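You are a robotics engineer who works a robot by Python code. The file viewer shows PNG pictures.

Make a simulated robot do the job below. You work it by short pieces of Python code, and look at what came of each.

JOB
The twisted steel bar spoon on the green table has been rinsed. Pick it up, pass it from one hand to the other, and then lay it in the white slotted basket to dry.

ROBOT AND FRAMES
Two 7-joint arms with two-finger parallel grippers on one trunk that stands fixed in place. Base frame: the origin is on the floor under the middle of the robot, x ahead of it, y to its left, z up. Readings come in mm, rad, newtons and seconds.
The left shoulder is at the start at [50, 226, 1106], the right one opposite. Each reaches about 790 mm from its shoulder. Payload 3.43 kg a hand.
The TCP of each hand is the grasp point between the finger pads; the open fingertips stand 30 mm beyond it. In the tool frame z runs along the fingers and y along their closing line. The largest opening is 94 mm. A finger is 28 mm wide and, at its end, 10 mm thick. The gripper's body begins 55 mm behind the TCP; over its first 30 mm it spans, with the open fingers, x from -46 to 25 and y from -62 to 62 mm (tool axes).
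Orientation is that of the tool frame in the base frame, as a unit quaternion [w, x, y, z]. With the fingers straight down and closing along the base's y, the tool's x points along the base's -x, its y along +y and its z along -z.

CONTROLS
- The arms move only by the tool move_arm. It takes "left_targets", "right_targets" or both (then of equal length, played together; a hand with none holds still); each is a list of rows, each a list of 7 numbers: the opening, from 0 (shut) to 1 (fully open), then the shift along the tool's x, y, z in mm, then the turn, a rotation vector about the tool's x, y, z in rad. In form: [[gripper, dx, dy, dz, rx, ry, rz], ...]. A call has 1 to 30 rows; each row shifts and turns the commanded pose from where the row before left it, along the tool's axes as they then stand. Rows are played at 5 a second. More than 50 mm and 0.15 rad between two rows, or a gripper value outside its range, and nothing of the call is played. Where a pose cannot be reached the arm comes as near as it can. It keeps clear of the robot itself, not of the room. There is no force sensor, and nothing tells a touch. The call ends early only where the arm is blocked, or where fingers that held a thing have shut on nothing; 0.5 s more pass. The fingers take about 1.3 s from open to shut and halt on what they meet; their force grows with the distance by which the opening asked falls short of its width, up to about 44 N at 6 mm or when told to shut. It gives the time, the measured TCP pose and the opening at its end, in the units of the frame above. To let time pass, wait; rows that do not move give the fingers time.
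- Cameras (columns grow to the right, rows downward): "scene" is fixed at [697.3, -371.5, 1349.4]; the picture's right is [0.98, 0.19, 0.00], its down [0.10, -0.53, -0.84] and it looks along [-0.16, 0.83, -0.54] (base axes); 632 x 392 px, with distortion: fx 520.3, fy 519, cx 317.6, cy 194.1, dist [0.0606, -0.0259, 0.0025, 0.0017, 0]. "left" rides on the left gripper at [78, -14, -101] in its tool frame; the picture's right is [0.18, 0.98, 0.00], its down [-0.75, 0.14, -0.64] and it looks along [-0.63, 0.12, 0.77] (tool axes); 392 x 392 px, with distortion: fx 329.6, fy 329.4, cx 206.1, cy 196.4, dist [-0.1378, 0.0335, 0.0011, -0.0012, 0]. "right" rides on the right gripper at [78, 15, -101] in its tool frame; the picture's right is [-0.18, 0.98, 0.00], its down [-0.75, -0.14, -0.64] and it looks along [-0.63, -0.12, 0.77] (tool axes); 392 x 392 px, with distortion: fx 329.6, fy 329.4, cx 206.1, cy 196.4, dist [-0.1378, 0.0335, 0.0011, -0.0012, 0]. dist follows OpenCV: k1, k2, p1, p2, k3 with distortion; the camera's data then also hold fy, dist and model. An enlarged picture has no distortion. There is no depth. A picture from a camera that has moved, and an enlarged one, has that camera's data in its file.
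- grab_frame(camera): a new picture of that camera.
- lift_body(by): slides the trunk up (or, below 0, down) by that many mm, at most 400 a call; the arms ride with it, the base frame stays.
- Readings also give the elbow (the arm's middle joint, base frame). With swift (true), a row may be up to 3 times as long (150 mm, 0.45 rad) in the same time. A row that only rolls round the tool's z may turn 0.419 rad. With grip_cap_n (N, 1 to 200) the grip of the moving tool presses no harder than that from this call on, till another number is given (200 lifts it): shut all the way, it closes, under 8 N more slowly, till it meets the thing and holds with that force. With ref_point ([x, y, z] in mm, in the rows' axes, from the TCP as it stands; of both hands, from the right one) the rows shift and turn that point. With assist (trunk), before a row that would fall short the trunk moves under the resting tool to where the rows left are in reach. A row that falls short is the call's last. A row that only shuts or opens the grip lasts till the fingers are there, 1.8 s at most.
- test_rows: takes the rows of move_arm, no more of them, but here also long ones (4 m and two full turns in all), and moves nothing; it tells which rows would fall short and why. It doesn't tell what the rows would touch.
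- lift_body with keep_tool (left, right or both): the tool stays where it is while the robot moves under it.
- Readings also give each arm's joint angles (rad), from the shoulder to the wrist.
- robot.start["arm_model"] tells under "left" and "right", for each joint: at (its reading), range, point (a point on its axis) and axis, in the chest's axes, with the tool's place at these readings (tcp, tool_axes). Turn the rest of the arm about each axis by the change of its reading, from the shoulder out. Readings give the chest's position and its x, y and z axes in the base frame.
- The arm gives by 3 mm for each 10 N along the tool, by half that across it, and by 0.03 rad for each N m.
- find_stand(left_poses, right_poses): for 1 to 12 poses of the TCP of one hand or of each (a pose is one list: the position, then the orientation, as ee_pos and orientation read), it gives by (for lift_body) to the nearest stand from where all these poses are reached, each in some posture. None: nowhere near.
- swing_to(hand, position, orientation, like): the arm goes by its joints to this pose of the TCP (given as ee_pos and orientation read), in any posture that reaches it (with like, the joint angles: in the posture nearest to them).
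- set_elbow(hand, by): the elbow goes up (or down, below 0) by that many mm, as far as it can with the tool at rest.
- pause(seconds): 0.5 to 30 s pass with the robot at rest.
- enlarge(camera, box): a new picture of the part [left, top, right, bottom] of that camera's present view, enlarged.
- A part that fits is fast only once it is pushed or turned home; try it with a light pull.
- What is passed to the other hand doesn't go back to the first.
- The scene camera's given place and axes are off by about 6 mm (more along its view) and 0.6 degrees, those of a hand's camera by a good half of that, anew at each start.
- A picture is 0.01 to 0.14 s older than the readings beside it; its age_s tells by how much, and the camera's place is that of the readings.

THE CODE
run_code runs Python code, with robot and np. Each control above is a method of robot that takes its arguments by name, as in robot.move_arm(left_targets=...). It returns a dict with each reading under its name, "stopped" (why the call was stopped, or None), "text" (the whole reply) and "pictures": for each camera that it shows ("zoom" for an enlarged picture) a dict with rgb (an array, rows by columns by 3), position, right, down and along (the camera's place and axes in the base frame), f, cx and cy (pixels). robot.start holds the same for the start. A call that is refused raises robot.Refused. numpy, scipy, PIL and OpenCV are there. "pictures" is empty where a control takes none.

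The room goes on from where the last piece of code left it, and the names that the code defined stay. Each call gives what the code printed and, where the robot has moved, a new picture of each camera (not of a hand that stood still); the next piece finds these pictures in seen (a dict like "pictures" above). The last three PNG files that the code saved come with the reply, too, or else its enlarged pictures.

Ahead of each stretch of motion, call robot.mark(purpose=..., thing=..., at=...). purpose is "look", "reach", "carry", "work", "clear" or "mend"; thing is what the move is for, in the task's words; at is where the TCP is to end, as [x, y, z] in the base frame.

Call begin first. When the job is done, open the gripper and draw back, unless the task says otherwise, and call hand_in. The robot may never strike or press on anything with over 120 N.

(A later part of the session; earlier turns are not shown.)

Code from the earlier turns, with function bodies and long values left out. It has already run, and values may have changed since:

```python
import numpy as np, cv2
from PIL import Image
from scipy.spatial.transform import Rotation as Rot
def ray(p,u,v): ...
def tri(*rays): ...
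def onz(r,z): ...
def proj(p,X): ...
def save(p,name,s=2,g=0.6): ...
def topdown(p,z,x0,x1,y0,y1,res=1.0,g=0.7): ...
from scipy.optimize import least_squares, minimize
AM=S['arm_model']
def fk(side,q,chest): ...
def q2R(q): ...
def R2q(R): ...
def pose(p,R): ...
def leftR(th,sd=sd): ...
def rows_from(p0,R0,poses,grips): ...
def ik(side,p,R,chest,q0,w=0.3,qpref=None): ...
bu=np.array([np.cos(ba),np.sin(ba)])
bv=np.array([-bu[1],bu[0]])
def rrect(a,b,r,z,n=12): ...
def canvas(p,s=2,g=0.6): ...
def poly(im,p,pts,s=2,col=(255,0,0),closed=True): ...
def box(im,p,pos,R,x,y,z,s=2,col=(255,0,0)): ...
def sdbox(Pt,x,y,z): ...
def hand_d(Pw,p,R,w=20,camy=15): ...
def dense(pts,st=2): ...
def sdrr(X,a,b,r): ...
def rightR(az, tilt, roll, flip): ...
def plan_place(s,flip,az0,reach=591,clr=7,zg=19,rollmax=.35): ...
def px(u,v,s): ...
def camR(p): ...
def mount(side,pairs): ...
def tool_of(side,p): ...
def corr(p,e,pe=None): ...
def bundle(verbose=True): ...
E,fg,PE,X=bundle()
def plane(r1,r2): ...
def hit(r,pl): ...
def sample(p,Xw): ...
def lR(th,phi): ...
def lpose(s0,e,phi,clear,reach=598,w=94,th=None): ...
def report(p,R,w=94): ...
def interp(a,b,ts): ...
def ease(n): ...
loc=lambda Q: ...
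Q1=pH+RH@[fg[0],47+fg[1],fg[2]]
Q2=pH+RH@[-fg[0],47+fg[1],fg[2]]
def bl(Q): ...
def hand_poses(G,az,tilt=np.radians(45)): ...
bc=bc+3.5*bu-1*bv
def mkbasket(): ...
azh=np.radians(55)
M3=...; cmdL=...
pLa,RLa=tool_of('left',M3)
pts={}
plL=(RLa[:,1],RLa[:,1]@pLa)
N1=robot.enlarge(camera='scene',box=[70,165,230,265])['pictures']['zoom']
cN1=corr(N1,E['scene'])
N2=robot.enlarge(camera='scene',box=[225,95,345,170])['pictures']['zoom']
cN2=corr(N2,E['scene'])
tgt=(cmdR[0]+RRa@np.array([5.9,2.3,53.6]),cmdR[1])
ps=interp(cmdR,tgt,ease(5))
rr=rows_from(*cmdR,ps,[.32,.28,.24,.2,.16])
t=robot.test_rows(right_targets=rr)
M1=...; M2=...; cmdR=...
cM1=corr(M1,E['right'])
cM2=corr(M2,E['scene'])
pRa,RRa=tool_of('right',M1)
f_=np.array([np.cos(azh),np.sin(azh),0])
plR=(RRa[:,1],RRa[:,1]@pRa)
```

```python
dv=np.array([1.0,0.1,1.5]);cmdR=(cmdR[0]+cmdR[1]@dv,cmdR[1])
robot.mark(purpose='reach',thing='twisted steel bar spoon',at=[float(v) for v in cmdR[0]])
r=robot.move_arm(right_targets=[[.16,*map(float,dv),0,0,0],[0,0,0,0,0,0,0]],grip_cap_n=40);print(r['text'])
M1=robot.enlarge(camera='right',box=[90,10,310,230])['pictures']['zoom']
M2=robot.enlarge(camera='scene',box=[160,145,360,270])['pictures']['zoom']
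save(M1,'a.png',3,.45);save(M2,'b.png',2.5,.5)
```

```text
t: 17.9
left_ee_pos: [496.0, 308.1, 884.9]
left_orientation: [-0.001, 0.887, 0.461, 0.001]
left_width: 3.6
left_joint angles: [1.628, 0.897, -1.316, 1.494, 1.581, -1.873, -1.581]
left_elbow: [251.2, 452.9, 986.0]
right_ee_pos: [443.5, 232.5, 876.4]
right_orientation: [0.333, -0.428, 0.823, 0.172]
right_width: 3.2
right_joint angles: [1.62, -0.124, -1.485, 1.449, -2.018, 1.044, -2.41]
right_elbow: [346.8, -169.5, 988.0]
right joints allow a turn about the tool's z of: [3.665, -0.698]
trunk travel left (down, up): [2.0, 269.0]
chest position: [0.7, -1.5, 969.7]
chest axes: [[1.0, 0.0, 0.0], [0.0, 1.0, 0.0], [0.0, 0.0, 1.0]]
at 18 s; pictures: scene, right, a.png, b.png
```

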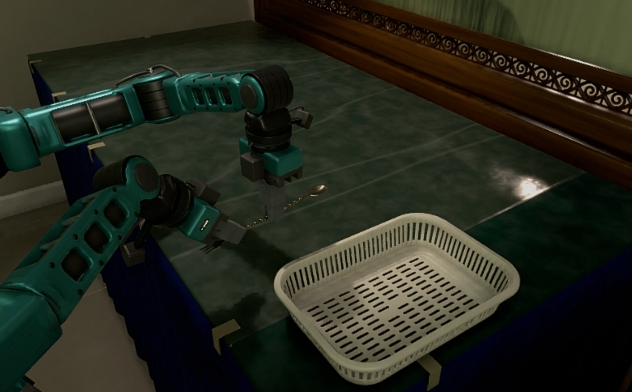

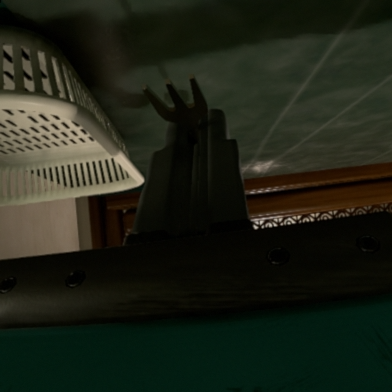

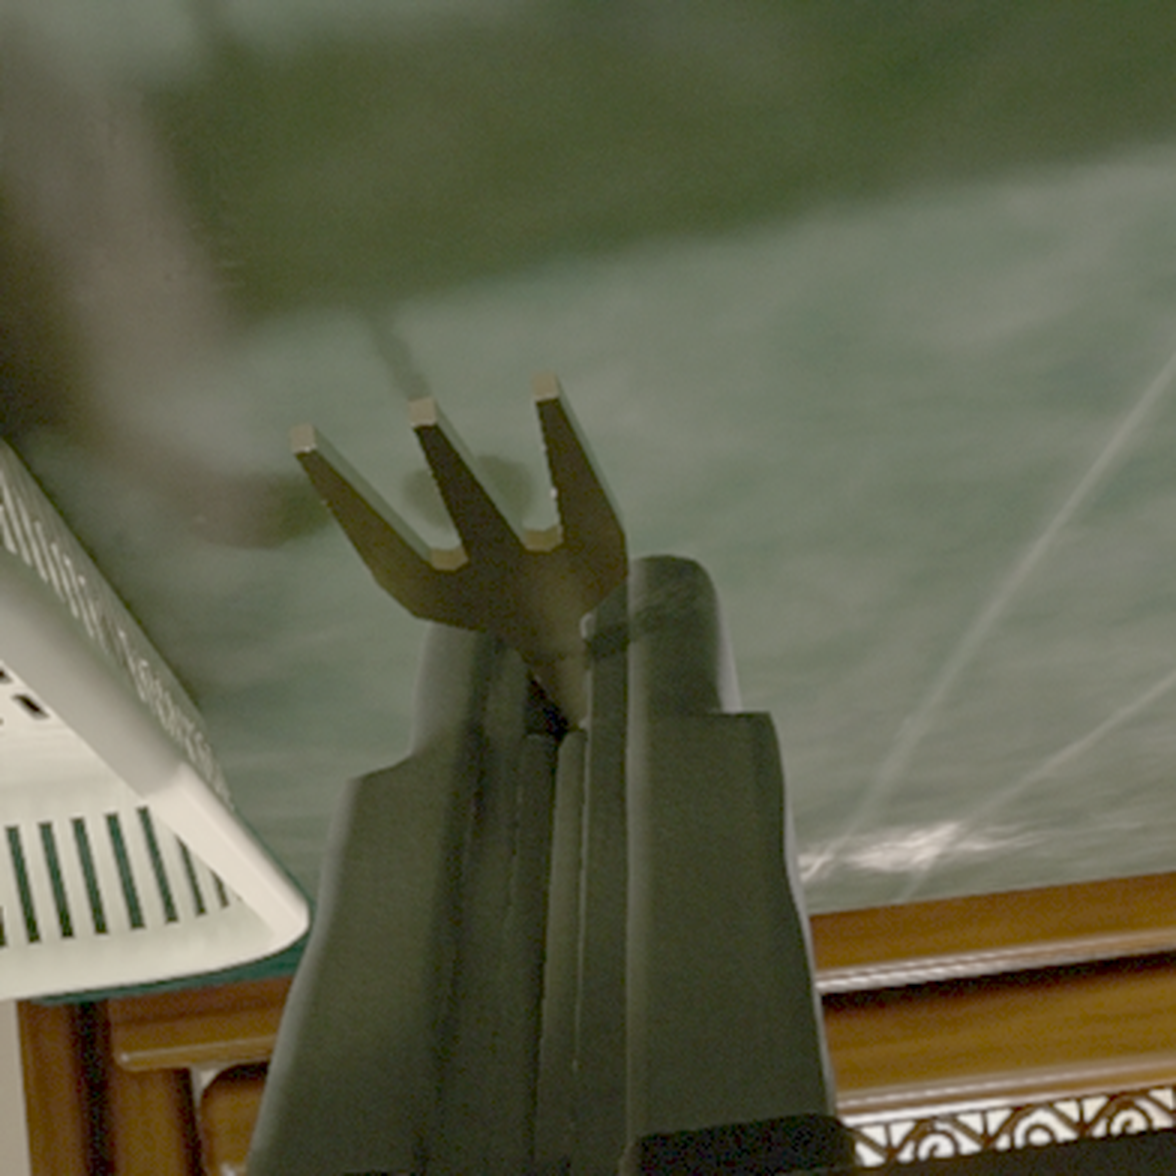

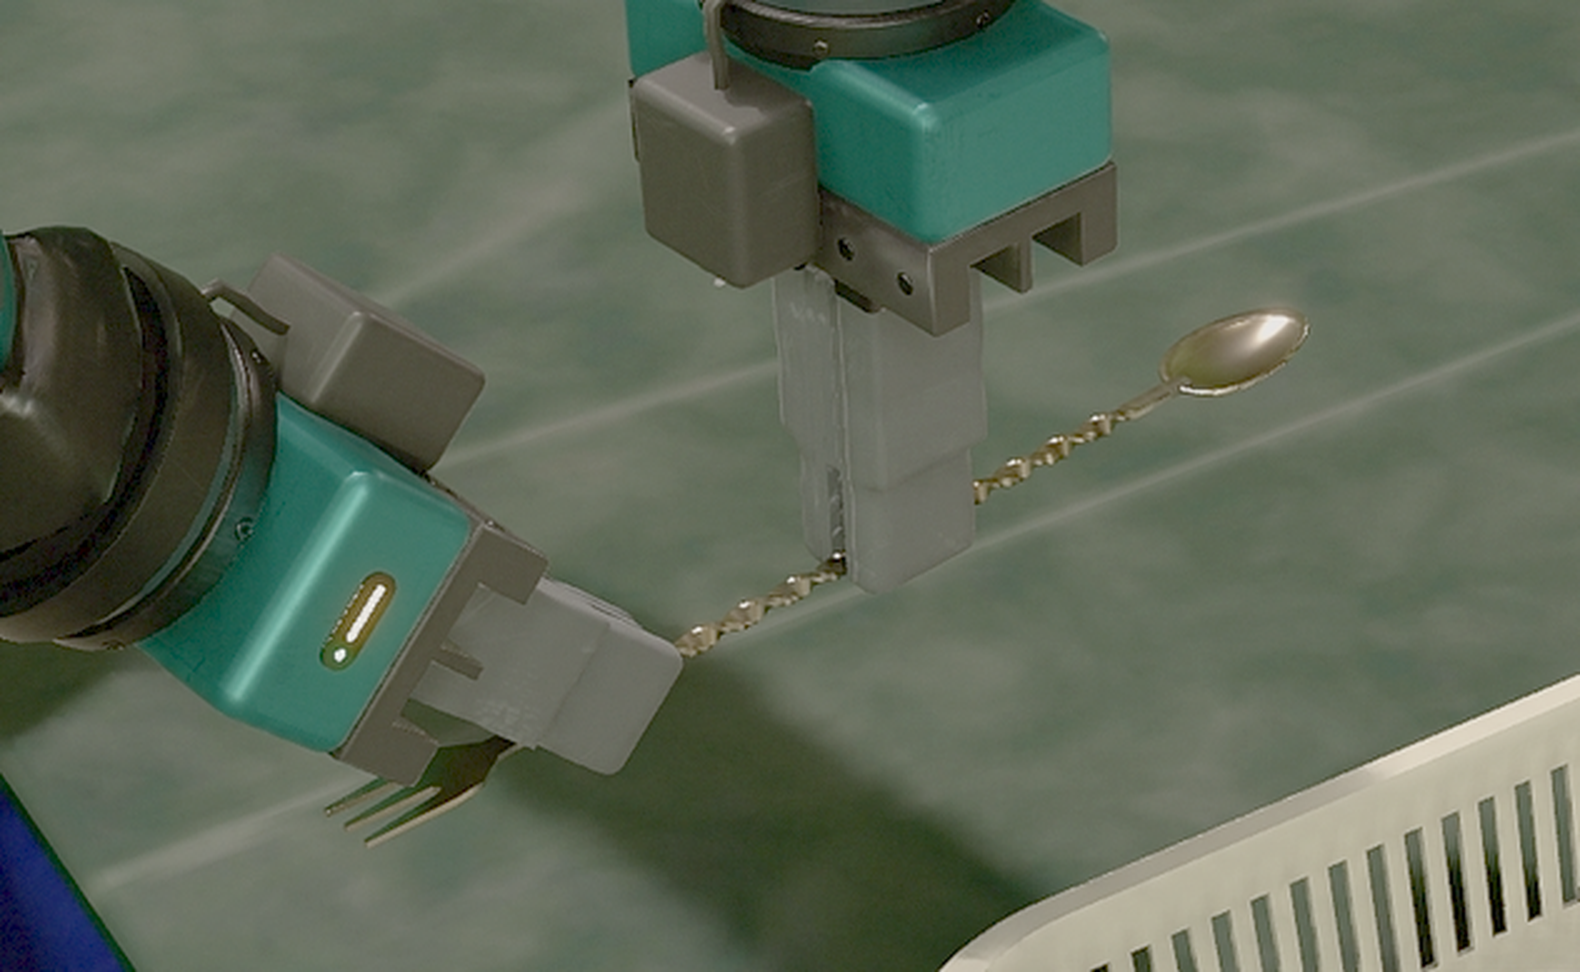

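```python
away=(np.array([440,440,945.]),leftR(np.radians(18),np.array([np.cos(1.15),np.sin(1.15),0])))
def bez(ps_,t):
    ps_=[np.array(p,float) for p in ps_]
    while len(ps_)>1: ps_=[a*(1-t)+b*t for a,b in zip(ps_,ps_[1:])]
    return ps_[0]
ts=ease(8)
ps=[(bez([cmdL[0],cmdL[0]+[0,0,55],away[0]],t),R) for t,(_,R) in zip(ts,interp(cmdL,away,ts))]
rl=[[.3,0,0,0,0,0,0]]+rows_from(*cmdL,ps,np.linspace(.3,1,9)[1:])
sp=np.array([pts['tip']+f_*s_ for s_ in np.arange(0,266,3)])
print([hand_d(sp,p,R,94*g_,-15).min().round() for (p,R),g_ in zip(ps,np.linspace(.3,1,9)[1:])])
t=robot.test_rows(left_targets=rl);print(t['text'])
if t['text'].startswith('every'):
    robot.mark(purpose='clear',thing='twisted steel bar spoon',at=[float(v) for v in away[0]])
    r=robot.move_arm(left_targets=rl);cmdL=away;rO=r;print(r['text'])
    M1=robot.enlarge(camera='right',box=[90,10,310,230])['pictures']['zoom']
    M2=robot.enlarge(camera='scene',box=[160,145,360,270])['pictures']['zoom']
    M4=robot.enlarge(camera='right',box=[0,10,200,210])['pictures']['zoom']
    save(M1,'a.png',3,.45);save(M2,'b.png',2.5,.5)
    cM4=corr(M4,E['right']);im=canvas(cM4,3,.7)
    for a_,c_ in [((171,121,58,817),(255,0,0)),((158,108,45,820),(0,0,255)),((131,82,15,754.3),(0,255,0))]:
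        poly(im,cM4,[Q for Q in dense(rrect(*a_),5) if (Q-cM4['position'])@cM4['along']>60],3,c_,False)
    Image.fromarray(im).save('c.png')
```

```text
[np.float64(10.0), np.float64(22.0), np.float64(34.0), np.float64(47.0), np.float64(59.0), np.float64(71.0), np.float64(85.0), np.float64(96.0)]
every row is in reach
t: 21.3
left_ee_pos: [438.6, 438.5, 943.7]
left_orientation: [0.13, 0.829, 0.537, 0.086]
left_width: 93.8
left_joint angles: [1.625, 1.353, -1.126, 1.637, 1.655, -1.754, -1.681]
left_elbow: [131.6, 518.2, 985.0]
right_ee_pos: [443.6, 232.5, 876.4]
right_orientation: [0.332, -0.428, 0.823, 0.173]
right_width: 3.2
right_joint angles: [1.62, -0.124, -1.485, 1.449, -2.018, 1.044, -2.41]
right_elbow: [349.4, -169.8, 987.2]
left joints allow a turn about the tool's z of: [1.222, -4.538]
trunk travel left (down, up): [2.0, 269.0]
chest position: [0.7, -1.5, 969.7]
chest axes: [[1.0, 0.0, -0.0001], [0.0, 1.0, 0.0], [0.0001, 0.0, 1.0]]
at 21 s; pictures: scene, left, a.png, b.png, c.png
```

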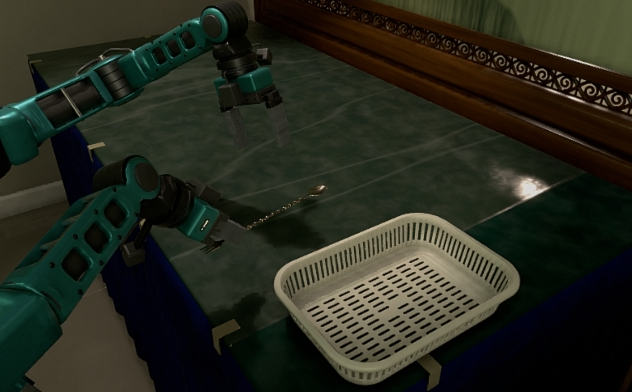

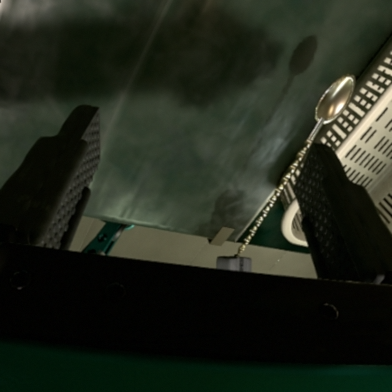

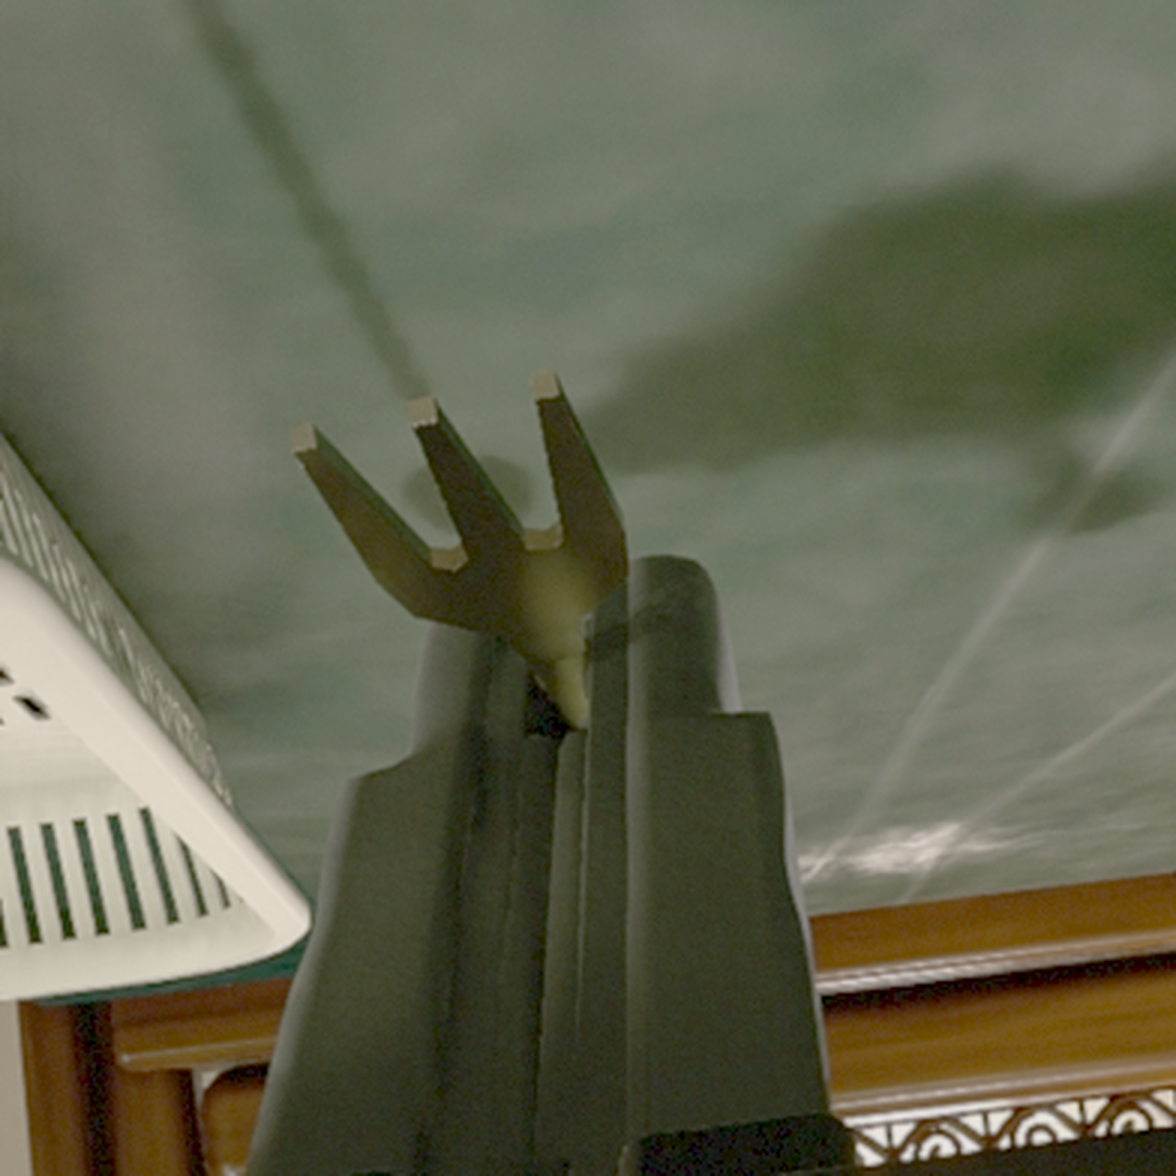

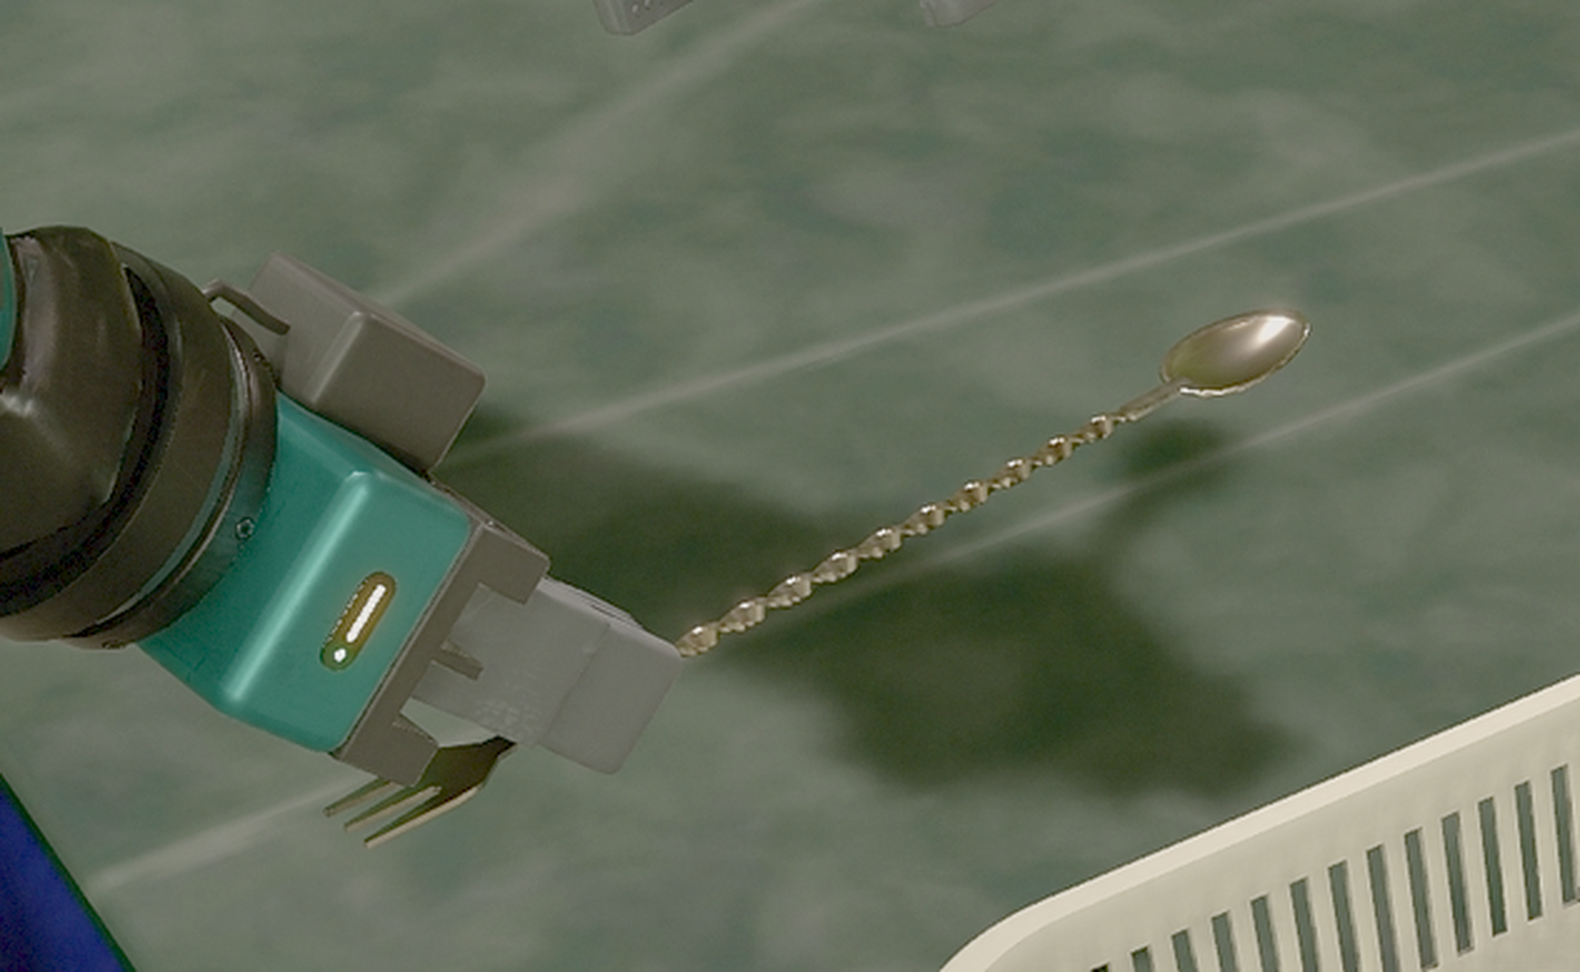

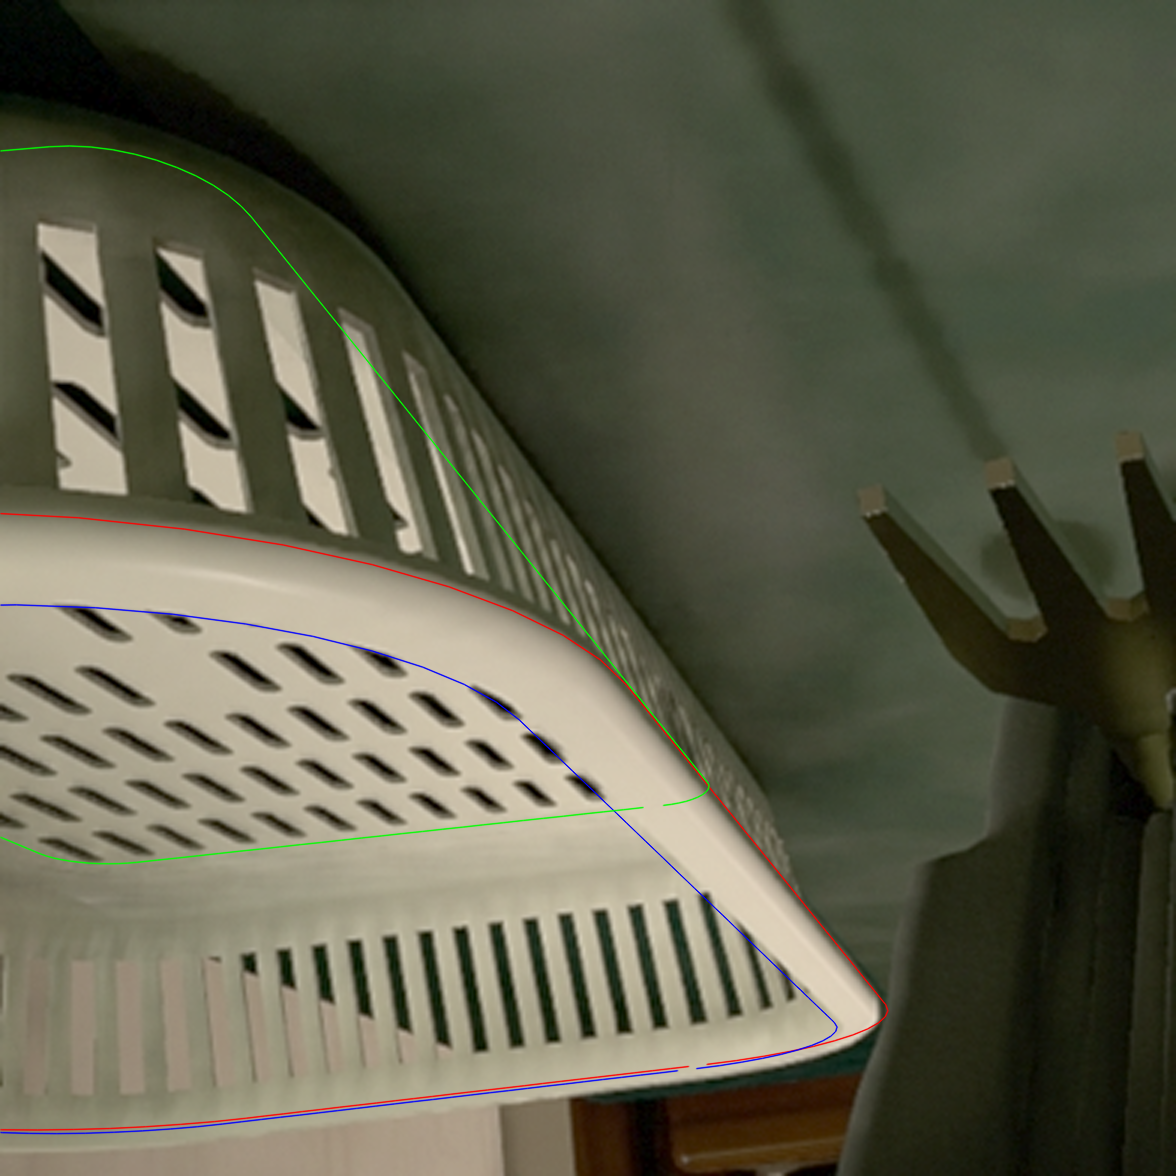

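```python
cM2=corr(M2,E['scene']);pRa,RRa=tool_of('right',M1);plR=(RRa[:,1],RRa[:,1]@pRa)
SPt=np.array([RRa.T@(hit(ray(cM2,*px(*uv,2.5)),plR)-pRa) for uv in [(347,827),(700,639),(1102,428),(1308,318)]]);print(SPt)
dT=(SPt[2]-SPt[1]);dT/=np.linalg.norm(dT);dnT=np.array([dT[2],0,-dT[0]]);G0=SPt[1]-dT*SPt[1][0]/dT[0]+0.6*dnT;print(dT,G0,np.degrees(np.arcsin(dT[2])))
def mkbasket():
    return np.vstack([dense(rrect(*a)) for a in [(171,121,58,818),(165,115,52,823),(158,108,45,823),(155,105,42,808),(152,102,40,792),(150,100,38,783),(148,98,36,775),(146,96,34,768),(142,92,32,760)]])
BK=mkbasket();shR=np.array(rO['chest position'])+[50,-225.6,0]
forkT=[SPt[0]+[0,y,0] for y in(-7,0,7)];bowlT=[SPt[3]]+[G0+185*dT+[0,y,0] for y in(-12,12)];botT=G0+178*dT+4.3*dnT
spT=np.array([G0+s_*dT for s_ in np.arange(-60,203,4)]+forkT+bowlT+[botT])
def dist(Pw): return np.linalg.norm(np.array(Pw)[:,None]-BK[None],axis=2).min()
def un(v):
    R=rightR(v[3]/100,v[4]/100,0,0);return v[:3]-R@G0,R
def meas(p,R,w=20):
    low=min((p+R@np.array([a,b,30]))[2] for a in(-14,14) for b in(-w,w))
    return np.array([hand_d(BK,p,R,w).min(),np.linalg.norm(p-190*R[:,2]-shR),dist([p+R@q for q in forkT]),dist([p+R@q for q in bowlT]),low-754.3,(p+R@botT)[2]-754.3])
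def con(v):
    p,R=un(v);m=meas(p,R);return np.r_[hand_d(BK,p,R)-6.5,595-m[1],m[2]-9,m[3]-9,m[4]-2.5]
o=minimize(lambda v:v[2],[635,205,773,70,68],constraints=[{'type':'ineq','fun':con},{'type':'eq','fun':lambda v:meas(*un(v))[5]-0.5}],method='SLSQP',options=dict(eps=.05,maxiter=200))
place=un(o.x);print(o.x[:3],np.degrees(o.x[3:]/100),bl(o.x[:3]),meas(*place))
print(ik('right',*place,np.array(rO['chest position']),rO['right_joint angles']))
print(robot.test_rows(right_targets=rows_from(*cmdR,[(place[0]+[0,0,85],place[1]),(place[0]+[0,0,35],place[1]),place],[0]*3))['text'])
```

```text
[[  44.528    0.     -17.215]
 [ -17.641   -0.      41.982]
 [ -98.329    0.     119.932]
 [-145.194   -0.     164.495]]
[-0.719  0.     0.695] [ 0.417 -0.    25.371] 44.01113105395159
[638.987 208.471 769.175] [41.376 40.764] [-67.7  25.5 769.2] [  6.5   593.461  17.388   9.      2.5     0.5  ]
(array([ 1.493, -0.381, -1.57 ,  0.475, -1.752,  0.813, -2.955]), np.float64(2.7927930156493406))
every row is in reach
at 21 s; pictures: scene
```

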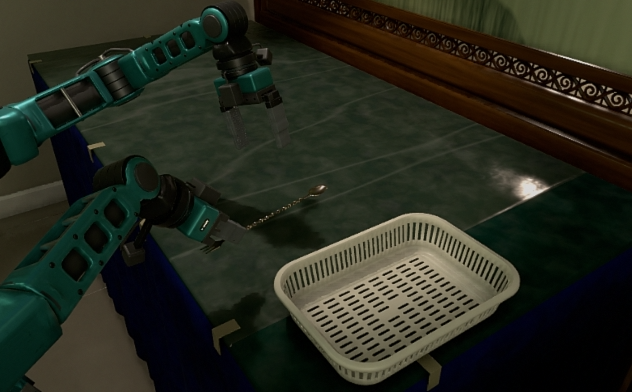

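```python
chR=np.array(rO['chest position'])
def waz(p,R):
    d=p-190*R[:,2]-shR;return np.degrees(np.arctan2(d[1],d[0]))
print(waz(*place))
sols={}
for lim in (31,30.3,29.5):
    o=minimize(lambda v:v[2]+.002*(v[3]-68)**2,[645,200,773,70,70],constraints=[{'type':'ineq','fun':lambda v:np.r_[con(v),10*(lim-waz(*un(v)))]},{'type':'eq','fun':lambda v:meas(*un(v))[5]-0.5}],method='SLSQP',options=dict(eps=.05,maxiter=200))
    pl_=un(o.x);sols[lim]=pl_;print(o.x[:3],np.degrees(o.x[3:]/100),bl(o.x[:3]),meas(*pl_))
    for dz in (0,35,85):print('  ',ik('right',pl_[0]+[0,0,dz],pl_[1],chR,rO['right_joint angles']),meas(pl_[0]+[0,0,dz],pl_[1])[1])
```

```text
35.36655180962001
[551.578 140.111 769.175] [54.875 40.764] [-178.    38.   769.2] [ 12.691 491.565  80.053   9.003   2.5     0.5  ]
   (array([ 1.457,  0.123, -1.534,  1.351, -1.912,  0.887, -2.793]), np.float64(0.0003643468632280378)) 491.56450736652965
   (array([ 1.504,  0.123, -1.485,  1.359, -1.87 ,  0.951, -2.805]), np.float64(0.00036306735001344006)) 490.16482244133584
   (array([ 1.571,  0.113, -1.412,  1.346, -1.811,  1.042, -2.829]), np.float64(0.00038077660191660785)) 492.4921688539245
[656.351 144.936 781.887] [44.486 36.645] [-99.9 -32.  781.9] [  6.5   586.716   9.     42.115  15.766   0.5  ]
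   (array([ 1.586, -0.164, -1.695,  0.713, -1.571,  0.851, -2.982]), np.float64(13.065622738508495)) 586.7158467042478
   (array([ 1.636, -0.159, -1.645,  0.722, -1.571,  0.914, -2.982]), np.float64(13.908276162928754)) 586.8792261655104
   (array([ 1.705, -0.158, -1.575,  0.719, -1.571,  0.999, -2.982]), np.float64(17.371538934936098)) 590.7208666463442
[645.005 148.839 786.967] [45.793 34.987] [-105.2  -21.2  787. ] [  6.5   584.206  14.373  48.36   21.087   0.5  ]
   (array([ 1.599, -0.163, -1.679,  0.741, -1.571,  0.896, -2.982]), np.float64(13.016565414256078)) 584.2058269336538
   (array([ 1.648, -0.159, -1.628,  0.747, -1.571,  0.959, -2.982]), np.float64(14.183792070374038)) 584.8918059129146
   (array([ 1.716, -0.159, -1.557,  0.741, -1.571,  1.044, -2.982]), np.float64(18.06430380996363)) 589.4863061994688
at 21 s; pictures: none, as the robot has not moved
```

```python
rgR=np.array(AM['right']['range'])
def ikm(p,R,q0):
    def f(q):
        pp,RR,_=fk('right',q,chR);m=np.minimum(q-rgR[:,0],rgR[:,1]-q)
        return np.r_[pp-p,300*Rot.from_matrix(RR@R.T).as_rotvec(),.5*np.exp(-m/.08),.02*(q-q0)]
    s=least_squares(f,q0);return s.x,np.linalg.norm(s.fun[:6]).round(2),np.minimum(s.x-rgR[:,0],rgR[:,1]-s.x).min().round(3)
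q0=np.array([1.45,-.35,-1.4,.5,-1.9,.85,-2.8])
for hd in (36,39,42):
  for lim in (35,34.3,33.5):
    o=minimize(lambda v:v[2],[642,202,773,np.radians(hd)*100,70],bounds=[(625,665),(170,220),(None,None),(np.radians(hd)*100-.1,np.radians(hd)*100+.1),(None,None)],constraints=[{'type':'ineq','fun':lambda v:np.r_[con(v),10*(lim-waz(*un(v))),594-meas(*un(v))[1]]},{'type':'eq','fun':lambda v:meas(*un(v))[5]-0.5}],method='SLSQP',options=dict(eps=.05,maxiter=100))
    pl_=un(o.x);sols[hd,lim]=pl_;print(hd,lim,np.degrees(o.x[4]/100).round(1),bl(o.x[:3]),meas(*pl_).round(1),*ikm(*pl_,q0),ikm(pl_[0]+[0,0,60],pl_[1],q0)[1:])
```

```text
36 35 37.8 [-76.9   9.9 778.3] [  6.5 594.   12.   20.8  12.    0.5] [ 1.531 -0.415 -1.584  0.398 -1.732  0.891 -2.905] 0.07 -0.013 (np.float64(0.1), np.float64(-0.024))
36 34.3 37.3 [-79.4   2.9 779.7] [  6.5 594.   10.1  23.5  13.5   0.5] [ 1.538 -0.403 -1.594  0.397 -1.705  0.899 -2.922] 0.05 -0.002 (np.float64(0.09), np.float64(-0.015))
36 33.5 36.8 [-82.3  -5.  781.4] [  8.1 594.1   8.9  26.7  15.3   0.5] [ 1.548 -0.391 -1.61   0.393 -1.669  0.907 -2.944] 0.05 0.01 (np.float64(0.1), np.float64(-0.007))
39 35 39.7 [-71.   16.3 772.6] [  6.5 594.   15.6  13.2   6.    0.5] [ 1.517 -0.414 -1.614  0.398 -1.684  0.832 -2.963] 0.08 -0.013 (np.float64(0.09), np.float64(-0.011))
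39 34.3 39.0 [-73.9   9.3 774.5] [  6.5 594.   13.5  16.2   8.1   0.5] [ 1.529 -0.403 -1.631  0.398 -1.646  0.843 -2.981] 0.08 -0.001 (np.float64(0.1), np.float64(-0.003))
39 33.5 38.1 [-78.    1.4 777.4] [  6.5 594.   10.7  20.5  11.    0.5] [ 1.542 -0.389 -1.644  0.398 -1.61   0.861 -3.003] 0.09 -0.001 (np.float64(0.15), np.float64(-0.022))
42 35 40.8 [-68.3  19.9 769.2] [  6.5 594.   16.9   9.5   2.5   0.5] [ 1.515 -0.407 -1.658  0.401 -1.6    0.79  -3.036] 0.2 -0.034 (np.float64(0.17), np.float64(-0.032))
42 34.3 40.5 [-69.7  16.2 770. ] [  6.5 594.   16.   10.8   3.4   0.5] [ 1.519 -0.401 -1.658  0.402 -1.591  0.796 -3.045] 0.23 -0.043 (np.float64(0.2), np.float64(-0.043))
42 33.5 39.8 [-73.    8.2 772.2] [  6.5 594.   13.8  14.3   5.6   0.5] [ 1.526 -0.386 -1.651  0.405 -1.579  0.814 -3.064] 0.32 -0.062 (np.float64(0.32), np.float64(-0.065))
at 21 s; pictures: none, as the robot has not moved
```

```python
def fq(v): return fk('right',v/300,chR)[:2]
def meas(p,R,w=16):
    low=min((p+R@np.array([a,b,30]))[2] for a in(-14,14) for b in(-w/2-10,w/2+10))
    return np.array([hand_d(BK,p,R,w).min(),np.linalg.norm(p-190*R[:,2]-shR),dist([p+R@q for q in forkT]),dist([p+R@q for q in bowlT]),low-754.3,(p+R@botT)[2]-754.3])
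def conq(v):
    p,R=fq(v);m=meas(p,R)
    return np.r_[hand_d(BK,p,R,16)-6,595.5-m[1],m[2]-8,m[3]-8,m[4]-2.5,-sdrr(p+R@forkT[1],142,92,32),100*(.25-abs(R[2,1]))]
for mg in (.03,.05,.08):
  for q00 in ([1.49,-.35,-1.5,.47,-1.8,.82,-2.9],[1.45,-.33,-1.3,.5,-2.1,.85,-2.7]):
    o=minimize(lambda v:(fq(v)[0]+fq(v)[1]@G0)[2],np.array(q00)*300,bounds=[(300*(a+mg),300*(b-mg)) for a,b in rgR],constraints=[{'type':'ineq','fun':conq},{'type':'eq','fun':lambda v:meas(*fq(v))[5]-0.5}],method='SLSQP',options=dict(eps=.02,maxiter=200))
    p,R=fq(o.x);sols[mg,q00[2]]=(p,R);d=R@dT
    print(mg,o.x/300,bl(p+R@G0),'head',np.degrees(np.arctan2(d[1],d[0])).round(1),'roll',np.degrees(np.arcsin(R[2,1])).round(1),meas(p,R).round(1),[ikm(p+[0,0,dz],R,o.x/300)[1:] for dz in (40,80)])
```

```text
0.03 [ 1.488 -0.371 -1.534  0.464 -1.848  0.844 -2.972] [-73.8   2.5 770.4] head 40.5 roll -4.3 [  5.7 591.   12.7  15.3   2.5   0.5] [(np.float64(0.03), np.float64(0.038)), (np.float64(0.07), np.float64(0.002))]
0.03 [ 1.494 -0.371 -1.547  0.459 -1.84   0.846 -2.972] [-74.5  -1.  771.1] head 40.2 roll -4.8 [  6.  591.3  12.   16.2   3.    0.5] [(np.float64(0.03), np.float64(0.036)), (np.float64(0.07), np.float64(-0.001))]
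0.05 [ 1.501 -0.351 -1.532  0.506 -1.872  0.887 -2.941] [-79.8  -0.5 774.5] head 39.9 roll -5.1 [  5.9 588.8   8.7  21.8   6.5   0.5] [(np.float64(0.02), np.float64(0.053)), (np.float64(0.04), np.float64(0.021))]
0.05 [ 1.49  -0.351 -1.499  0.508 -1.892  0.891 -2.952] [-79.3   2.4 774.2] head 40.4 roll -4.5 [  5.9 588.7   8.9  21.1   6.4   0.5] [(np.float64(0.02), np.float64(0.054)), (np.float64(0.04), np.float64(0.016))]
0.08 [ 1.513 -0.321 -1.614  0.565 -1.771  0.827 -2.922] [-79.   10.  770.6] head 41.6 roll -2.9 [  1.7 585.2   7.6  20.3   3.1   0.5] [(np.float64(0.01), np.float64(0.079)), (np.float64(0.02), np.float64(0.047))]
0.08 [ 1.598 -0.321 -1.734  0.98  -1.838  0.84  -2.922] [-110.3  146.1  772.8] head 64.5 roll -14.5 [  4.  546.4  39.3  99.6   2.5  -5.6] [(np.float64(0.01), np.float64(0.063)), (np.float64(0.02), np.float64(0.017))]
at 21 s; pictures: none, as the robot has not moved
```

```python
def rpose(u,v,z,hd,tilt,roll):
    R=rightR(np.radians(hd),np.radians(tilt),np.radians(roll),0);return np.r_[bc+u*bu+v*bv,z]-R@G0,R
place=rpose(-72.5,3,770.8,39.8,40.3,-4);print(meas(*place),np.degrees(np.arcsin(place[1][2,1])),ikm(*place,q0))
low=(place[0]+[0,0,18],place[1])
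n=13;ts=ease(n)
ctrl=[cmdR[0],cmdR[0]+(low[0]-cmdR[0])*[.6,.6,0]+[0,0,12],np.r_[low[0][:2],895],np.r_[low[0][:2],870],low[0]]
tt=np.linspace(0,1,400);cur=np.array([bez(ctrl,t) for t in tt]);al=np.r_[0,np.cumsum(np.linalg.norm(np.diff(cur,axis=0),axis=1))];al/=al[-1]
pp=[bez(ctrl,.5*t+.5*np.interp(t,al,tt)) for t in ts]
fr=[min(1,np.linalg.norm((p-cmdR[0])[:2])/np.linalg.norm((low[0]-cmdR[0])[:2])) for p in pp]
ps=[(p,R) for p,(_,R) in zip(pp,interp(cmdR,low,fr))]
prev=cmdR
for p,R in ps:
    mid=interp(prev,(p,R),[.33,.66,1]);prev=(p,R)
    print(bl(p+R@G0),'hand',min(hand_d(BK,a,b,4).min() for a,b in mid).round(1),'spoon',min(dist(spT@b.T+a) for a,b in mid).round(1),meas(p,R)[1].round(1),ikm(p,R,q0)[1:])
rr=rows_from(*cmdR,ps,[0]*n);print(np.linalg.norm(np.array(rr)[:,1:4],axis=1).round())
print(robot.test_rows(right_targets=rr+rows_from(*low,[place],[0]))['text'])
```

```text
[  6.277 592.332  13.975  14.253   2.959   0.726] -4.0 (array([ 1.522, -0.389, -1.657,  0.437, -1.72 ,  0.815, -2.954]), np.float64(0.04), np.float64(0.012))
[-165.9  167.3  858. ] hand 56.9 spoon 66.6 482.6 (np.float64(0.0), np.float64(0.281))
[-154.8  147.9  860. ] hand 40.6 spoon 52.3 494.0 (np.float64(0.0), np.float64(0.278))
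[-142.2  125.8  862.1] hand 28.2 spoon 39.1 507.8 (np.float64(0.0), np.float64(0.269))
[-128.9  102.6  863.9] hand 27.4 spoon 31.1 522.9 (np.float64(0.0), np.float64(0.252))
[-115.9   79.6  865. ] hand 28.4 spoon 31.2 538.5 (np.float64(0.0), np.float64(0.227))
[-103.7   58.1  864.8] hand 37.1 spoon 39.2 553.4 (np.float64(0.0), np.float64(0.193))
[-93.   39.2 862.5] hand 52.7 spoon 42.5 566.9 (np.float64(0.0), np.float64(0.152))
[-84.1  23.5 857.1] hand 60.3 spoon 39.4 577.9 (np.float64(0.0), np.float64(0.106))
[-77.5  11.8 846.8] hand 61.0 spoon 33.7 586.0 (np.float64(0.01), np.float64(0.062))
[-73.9   5.5 831.2] hand 52.7 spoon 25.9 590.0 (np.float64(0.03), np.float64(0.033))
[-72.8   3.5 814.9] hand 38.5 spoon 23.4 591.0 (np.float64(0.03), np.float64(0.024))
[-72.5   3.  800.4] hand 27.1 spoon 20.9 591.3 (np.float64(0.03), np.float64(0.022))
[-72.5   3.  788.8] hand 18.3 spoon 18.0 591.5 (np.float64(0.04), np.float64(0.019))
[17. 22. 25. 26. 26. 24. 21. 18. 17. 17. 16. 15. 12.]
every row is in reach
at 21 s; pictures: scene
```

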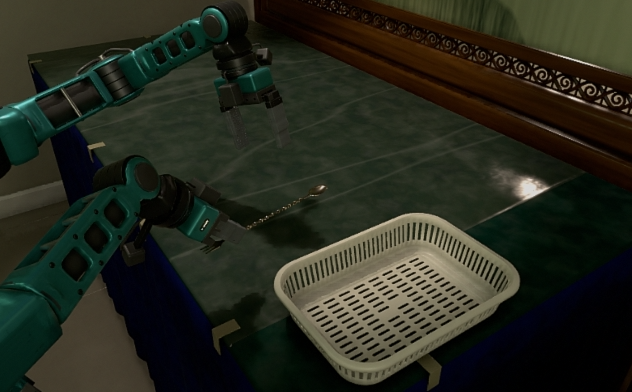

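```python
robot.mark(purpose='carry',thing='twisted steel bar spoon',at=[float(v) for v in ps[8][0]])
r=robot.move_arm(right_targets=rr[:9]);cmdR=ps[8];rest=ps[9:];rP=r;print(r['text'],cmdR[0],R2q(cmdR[1]))
def look():
    global Q1,Q2,pRa,RRa
    Q1=robot.enlarge(camera='scene',box=[250,195,530,392])['pictures']['zoom'];c1=corr(Q1,E['scene'])
    Q2=robot.enlarge(camera='right',box=[50,0,340,290])['pictures']['zoom'];c2=corr(Q2,E['right'])
    pRa,RRa=tool_of('right',Q2);print('actual',pRa,bl(pRa+RRa@G0),meas(pRa,RRa),Rot.from_matrix(RRa@cmdR[1].T).as_rotvec())
    for c,nm,s_ in((c1,'a.png',2.5),(c2,'b.png',3)):
        im=canvas(c,s_,.7)
        for a_,c_ in [((171,121,58,817),(255,0,0)),((158,108,45,820),(0,0,255))]:
            poly(im,c,[Q for Q in dense(rrect(*a_),5) if (Q-c['position'])@c['along']>40],s_,c_,False)
        for q in (SPt[0],SPt[3]): cv2.circle(im,tuple(int(x) for x in (proj(c,pRa+RRa@q)+.5)*s_),5,(0,255,0),1)
        Image.fromarray(im).save(nm)
look()
```

```text
t: 23.6
left_ee_pos: [438.6, 438.5, 943.8]
left_orientation: [0.13, 0.829, 0.537, 0.087]
left_width: 93.8
left_joint angles: [1.625, 1.353, -1.126, 1.637, 1.655, -1.754, -1.681]
left_elbow: [131.6, 518.2, 985.0]
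right_ee_pos: [628.6, 182.2, 866.3]
right_orientation: [0.336, -0.335, 0.875, 0.093]
right_width: 3.2
right_joint angles: [1.616, -0.337, -1.463, 0.559, -1.833, 0.972, -2.922]
right_elbow: [332.1, -107.8, 986.8]
right joints allow a turn about the tool's z of: [5.934, 0.0]
trunk travel left (down, up): [2.0, 269.0]
chest position: [0.7, -1.5, 969.7]
chest axes: [[1.0, 0.0, 0.0001], [0.0, 1.0, 0.0], [-0.0001, 0.0, 1.0]] [628.521 182.354 866.326] [0.3348947700475181, -0.33563108860072066, 0.8757689449368526, 0.09069741144987042]
actual [629.703 181.826 864.633] [-77.   10.7 845.1] [ 60.131 586.163  32.566  36.239  77.37   76.003] [ 0.004 -0.    -0.002]
at 24 s; pictures: scene, right, a.png, b.png
```

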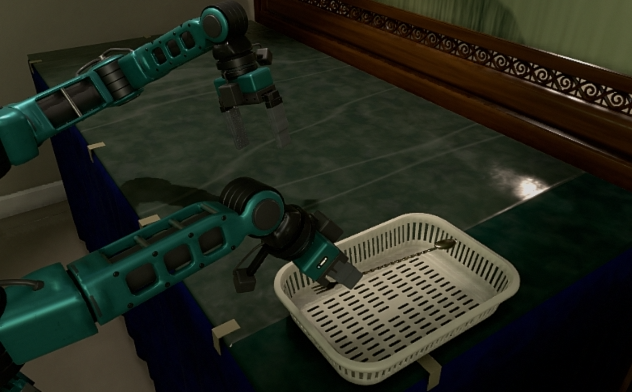

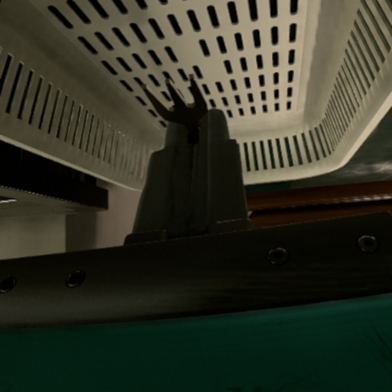

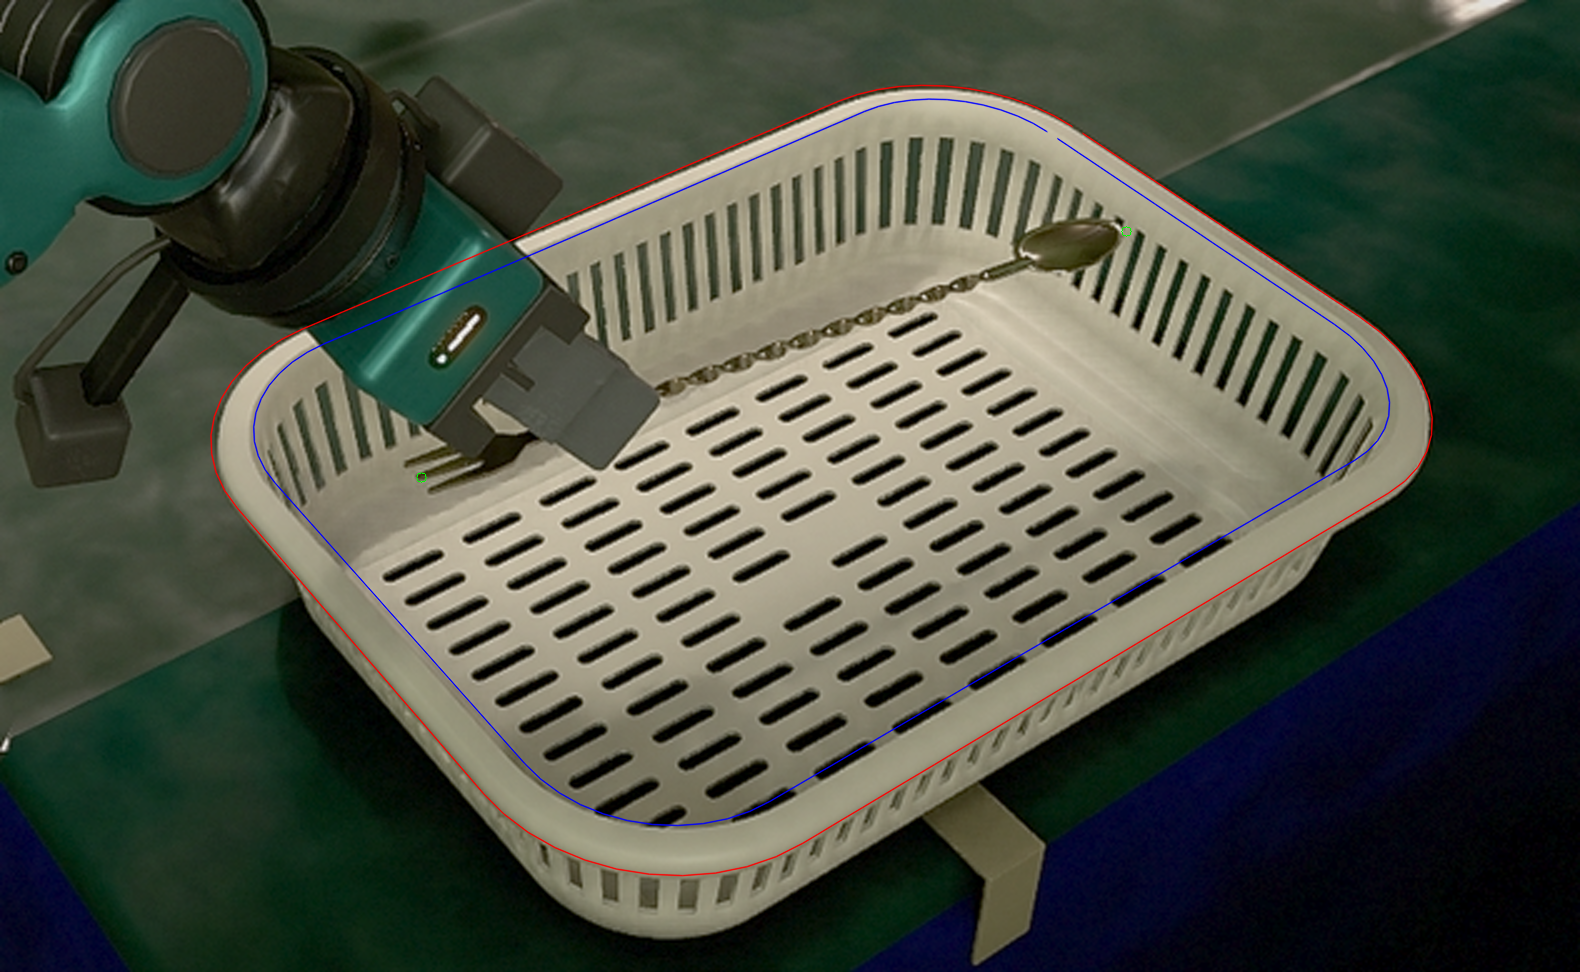

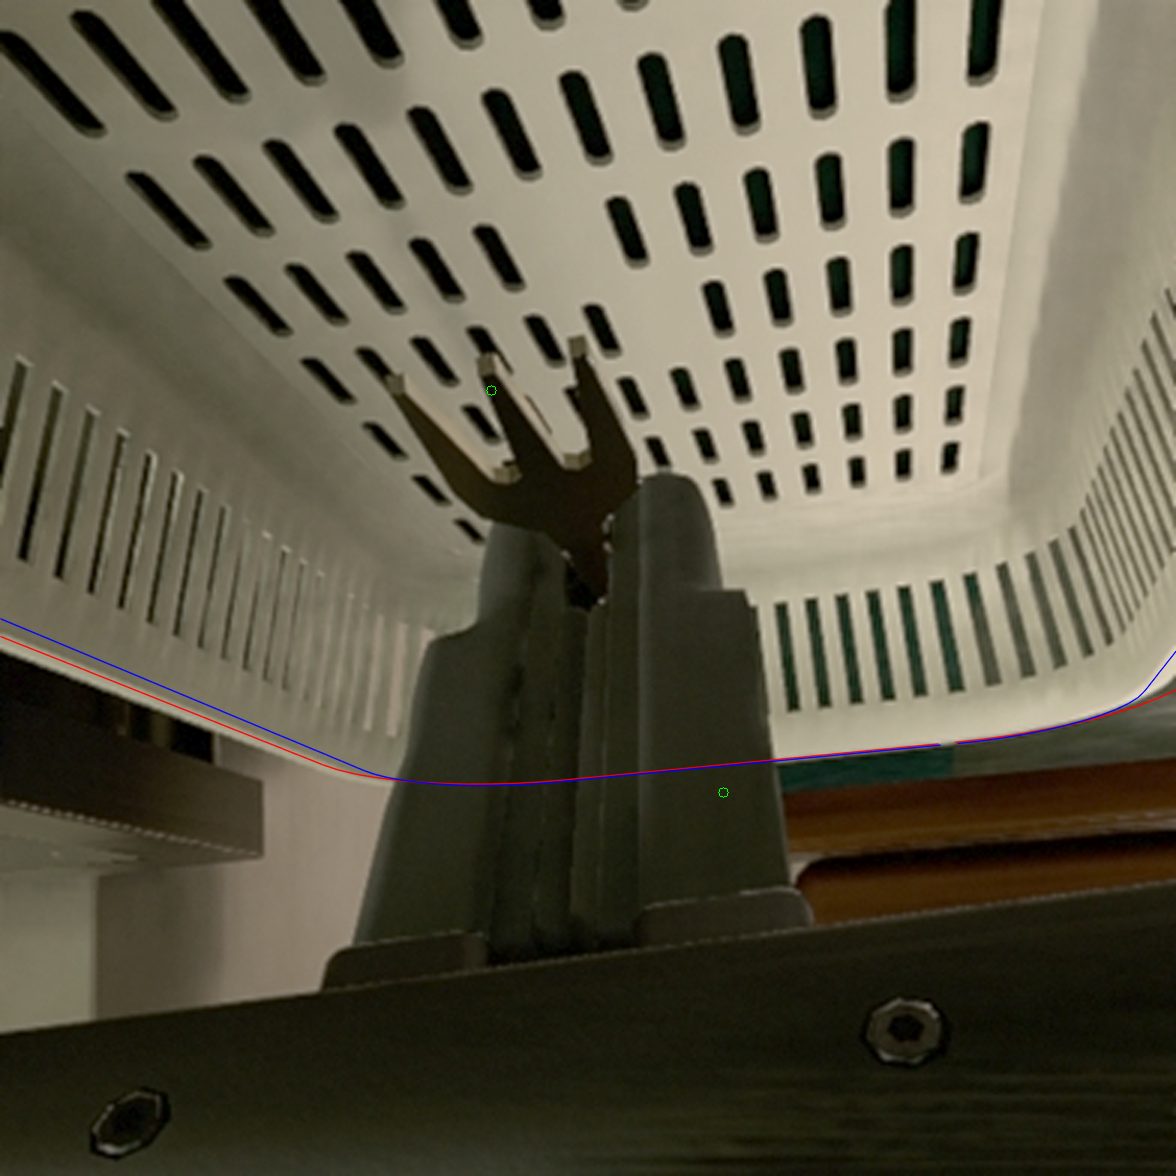

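```python
print(tri(ray(corr(Q1,E['scene']),*px(859,548,2.5)),ray(corr(Q2,E['right']),*px(603,331,3))))
ps=rest[:2]+interp(rest[1],place,[.3,.55,.76,.91,1.])
rr=rows_from(*cmdR,ps,[0]*len(ps));t=robot.test_rows(right_targets=rr);print(t['text'])
if t['text'].startswith('every'):
    robot.mark(purpose='carry',thing='twisted steel bar spoon',at=[float(v) for v in place[0]])
    r=robot.move_arm(right_targets=rr);cmdR=place;rP=r;print(r['text'],cmdR[0],R2q(cmdR[1]))
    look()
    Q3=robot.enlarge(camera='scene',box=[380,250,500,325])['pictures']['zoom'];save(Q3,'c.png',2.5,.8)
```

```text
(array([721.078, 242.357, 754.731]), [0.9358740904801296, 0.9358740904801974])
every row is in reach
t: 25.4
left_ee_pos: [438.6, 438.5, 943.7]
left_orientation: [0.13, 0.829, 0.537, 0.087]
left_width: 93.8
left_joint angles: [1.623, 1.353, -1.126, 1.637, 1.655, -1.754, -1.681]
left_elbow: [131.6, 518.2, 985.0]
right_ee_pos: [638.0, 180.2, 793.6]
right_orientation: [0.336, -0.331, 0.877, 0.087]
right_width: 3.2
right_joint angles: [1.487, -0.384, -1.517, 0.442, -1.864, 0.848, -2.967]
right_elbow: [324.2, -92.6, 948.1]
right joints allow a turn about the tool's z of: [5.934, 0.0]
trunk travel left (down, up): [2.0, 269.0]
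chest position: [0.8, -1.6, 969.7]
chest axes: [[1.0, 0.0, -0.0001], [0.0, 1.0, 0.0001], [0.0001, -0.0001, 1.0]] [638.145 179.815 790.372] [0.33486427430634413, -0.33065590032971615, 0.8781070148707434, 0.08637513418352905]
actual [637.364 180.423 792.565] [-72.6   4.  773. ] [  7.675 591.516  14.113  14.324   5.118   3.428] [-0.001 -0.004  0.003]
at 25 s; pictures: scene, right, a.png, b.png, c.png
```

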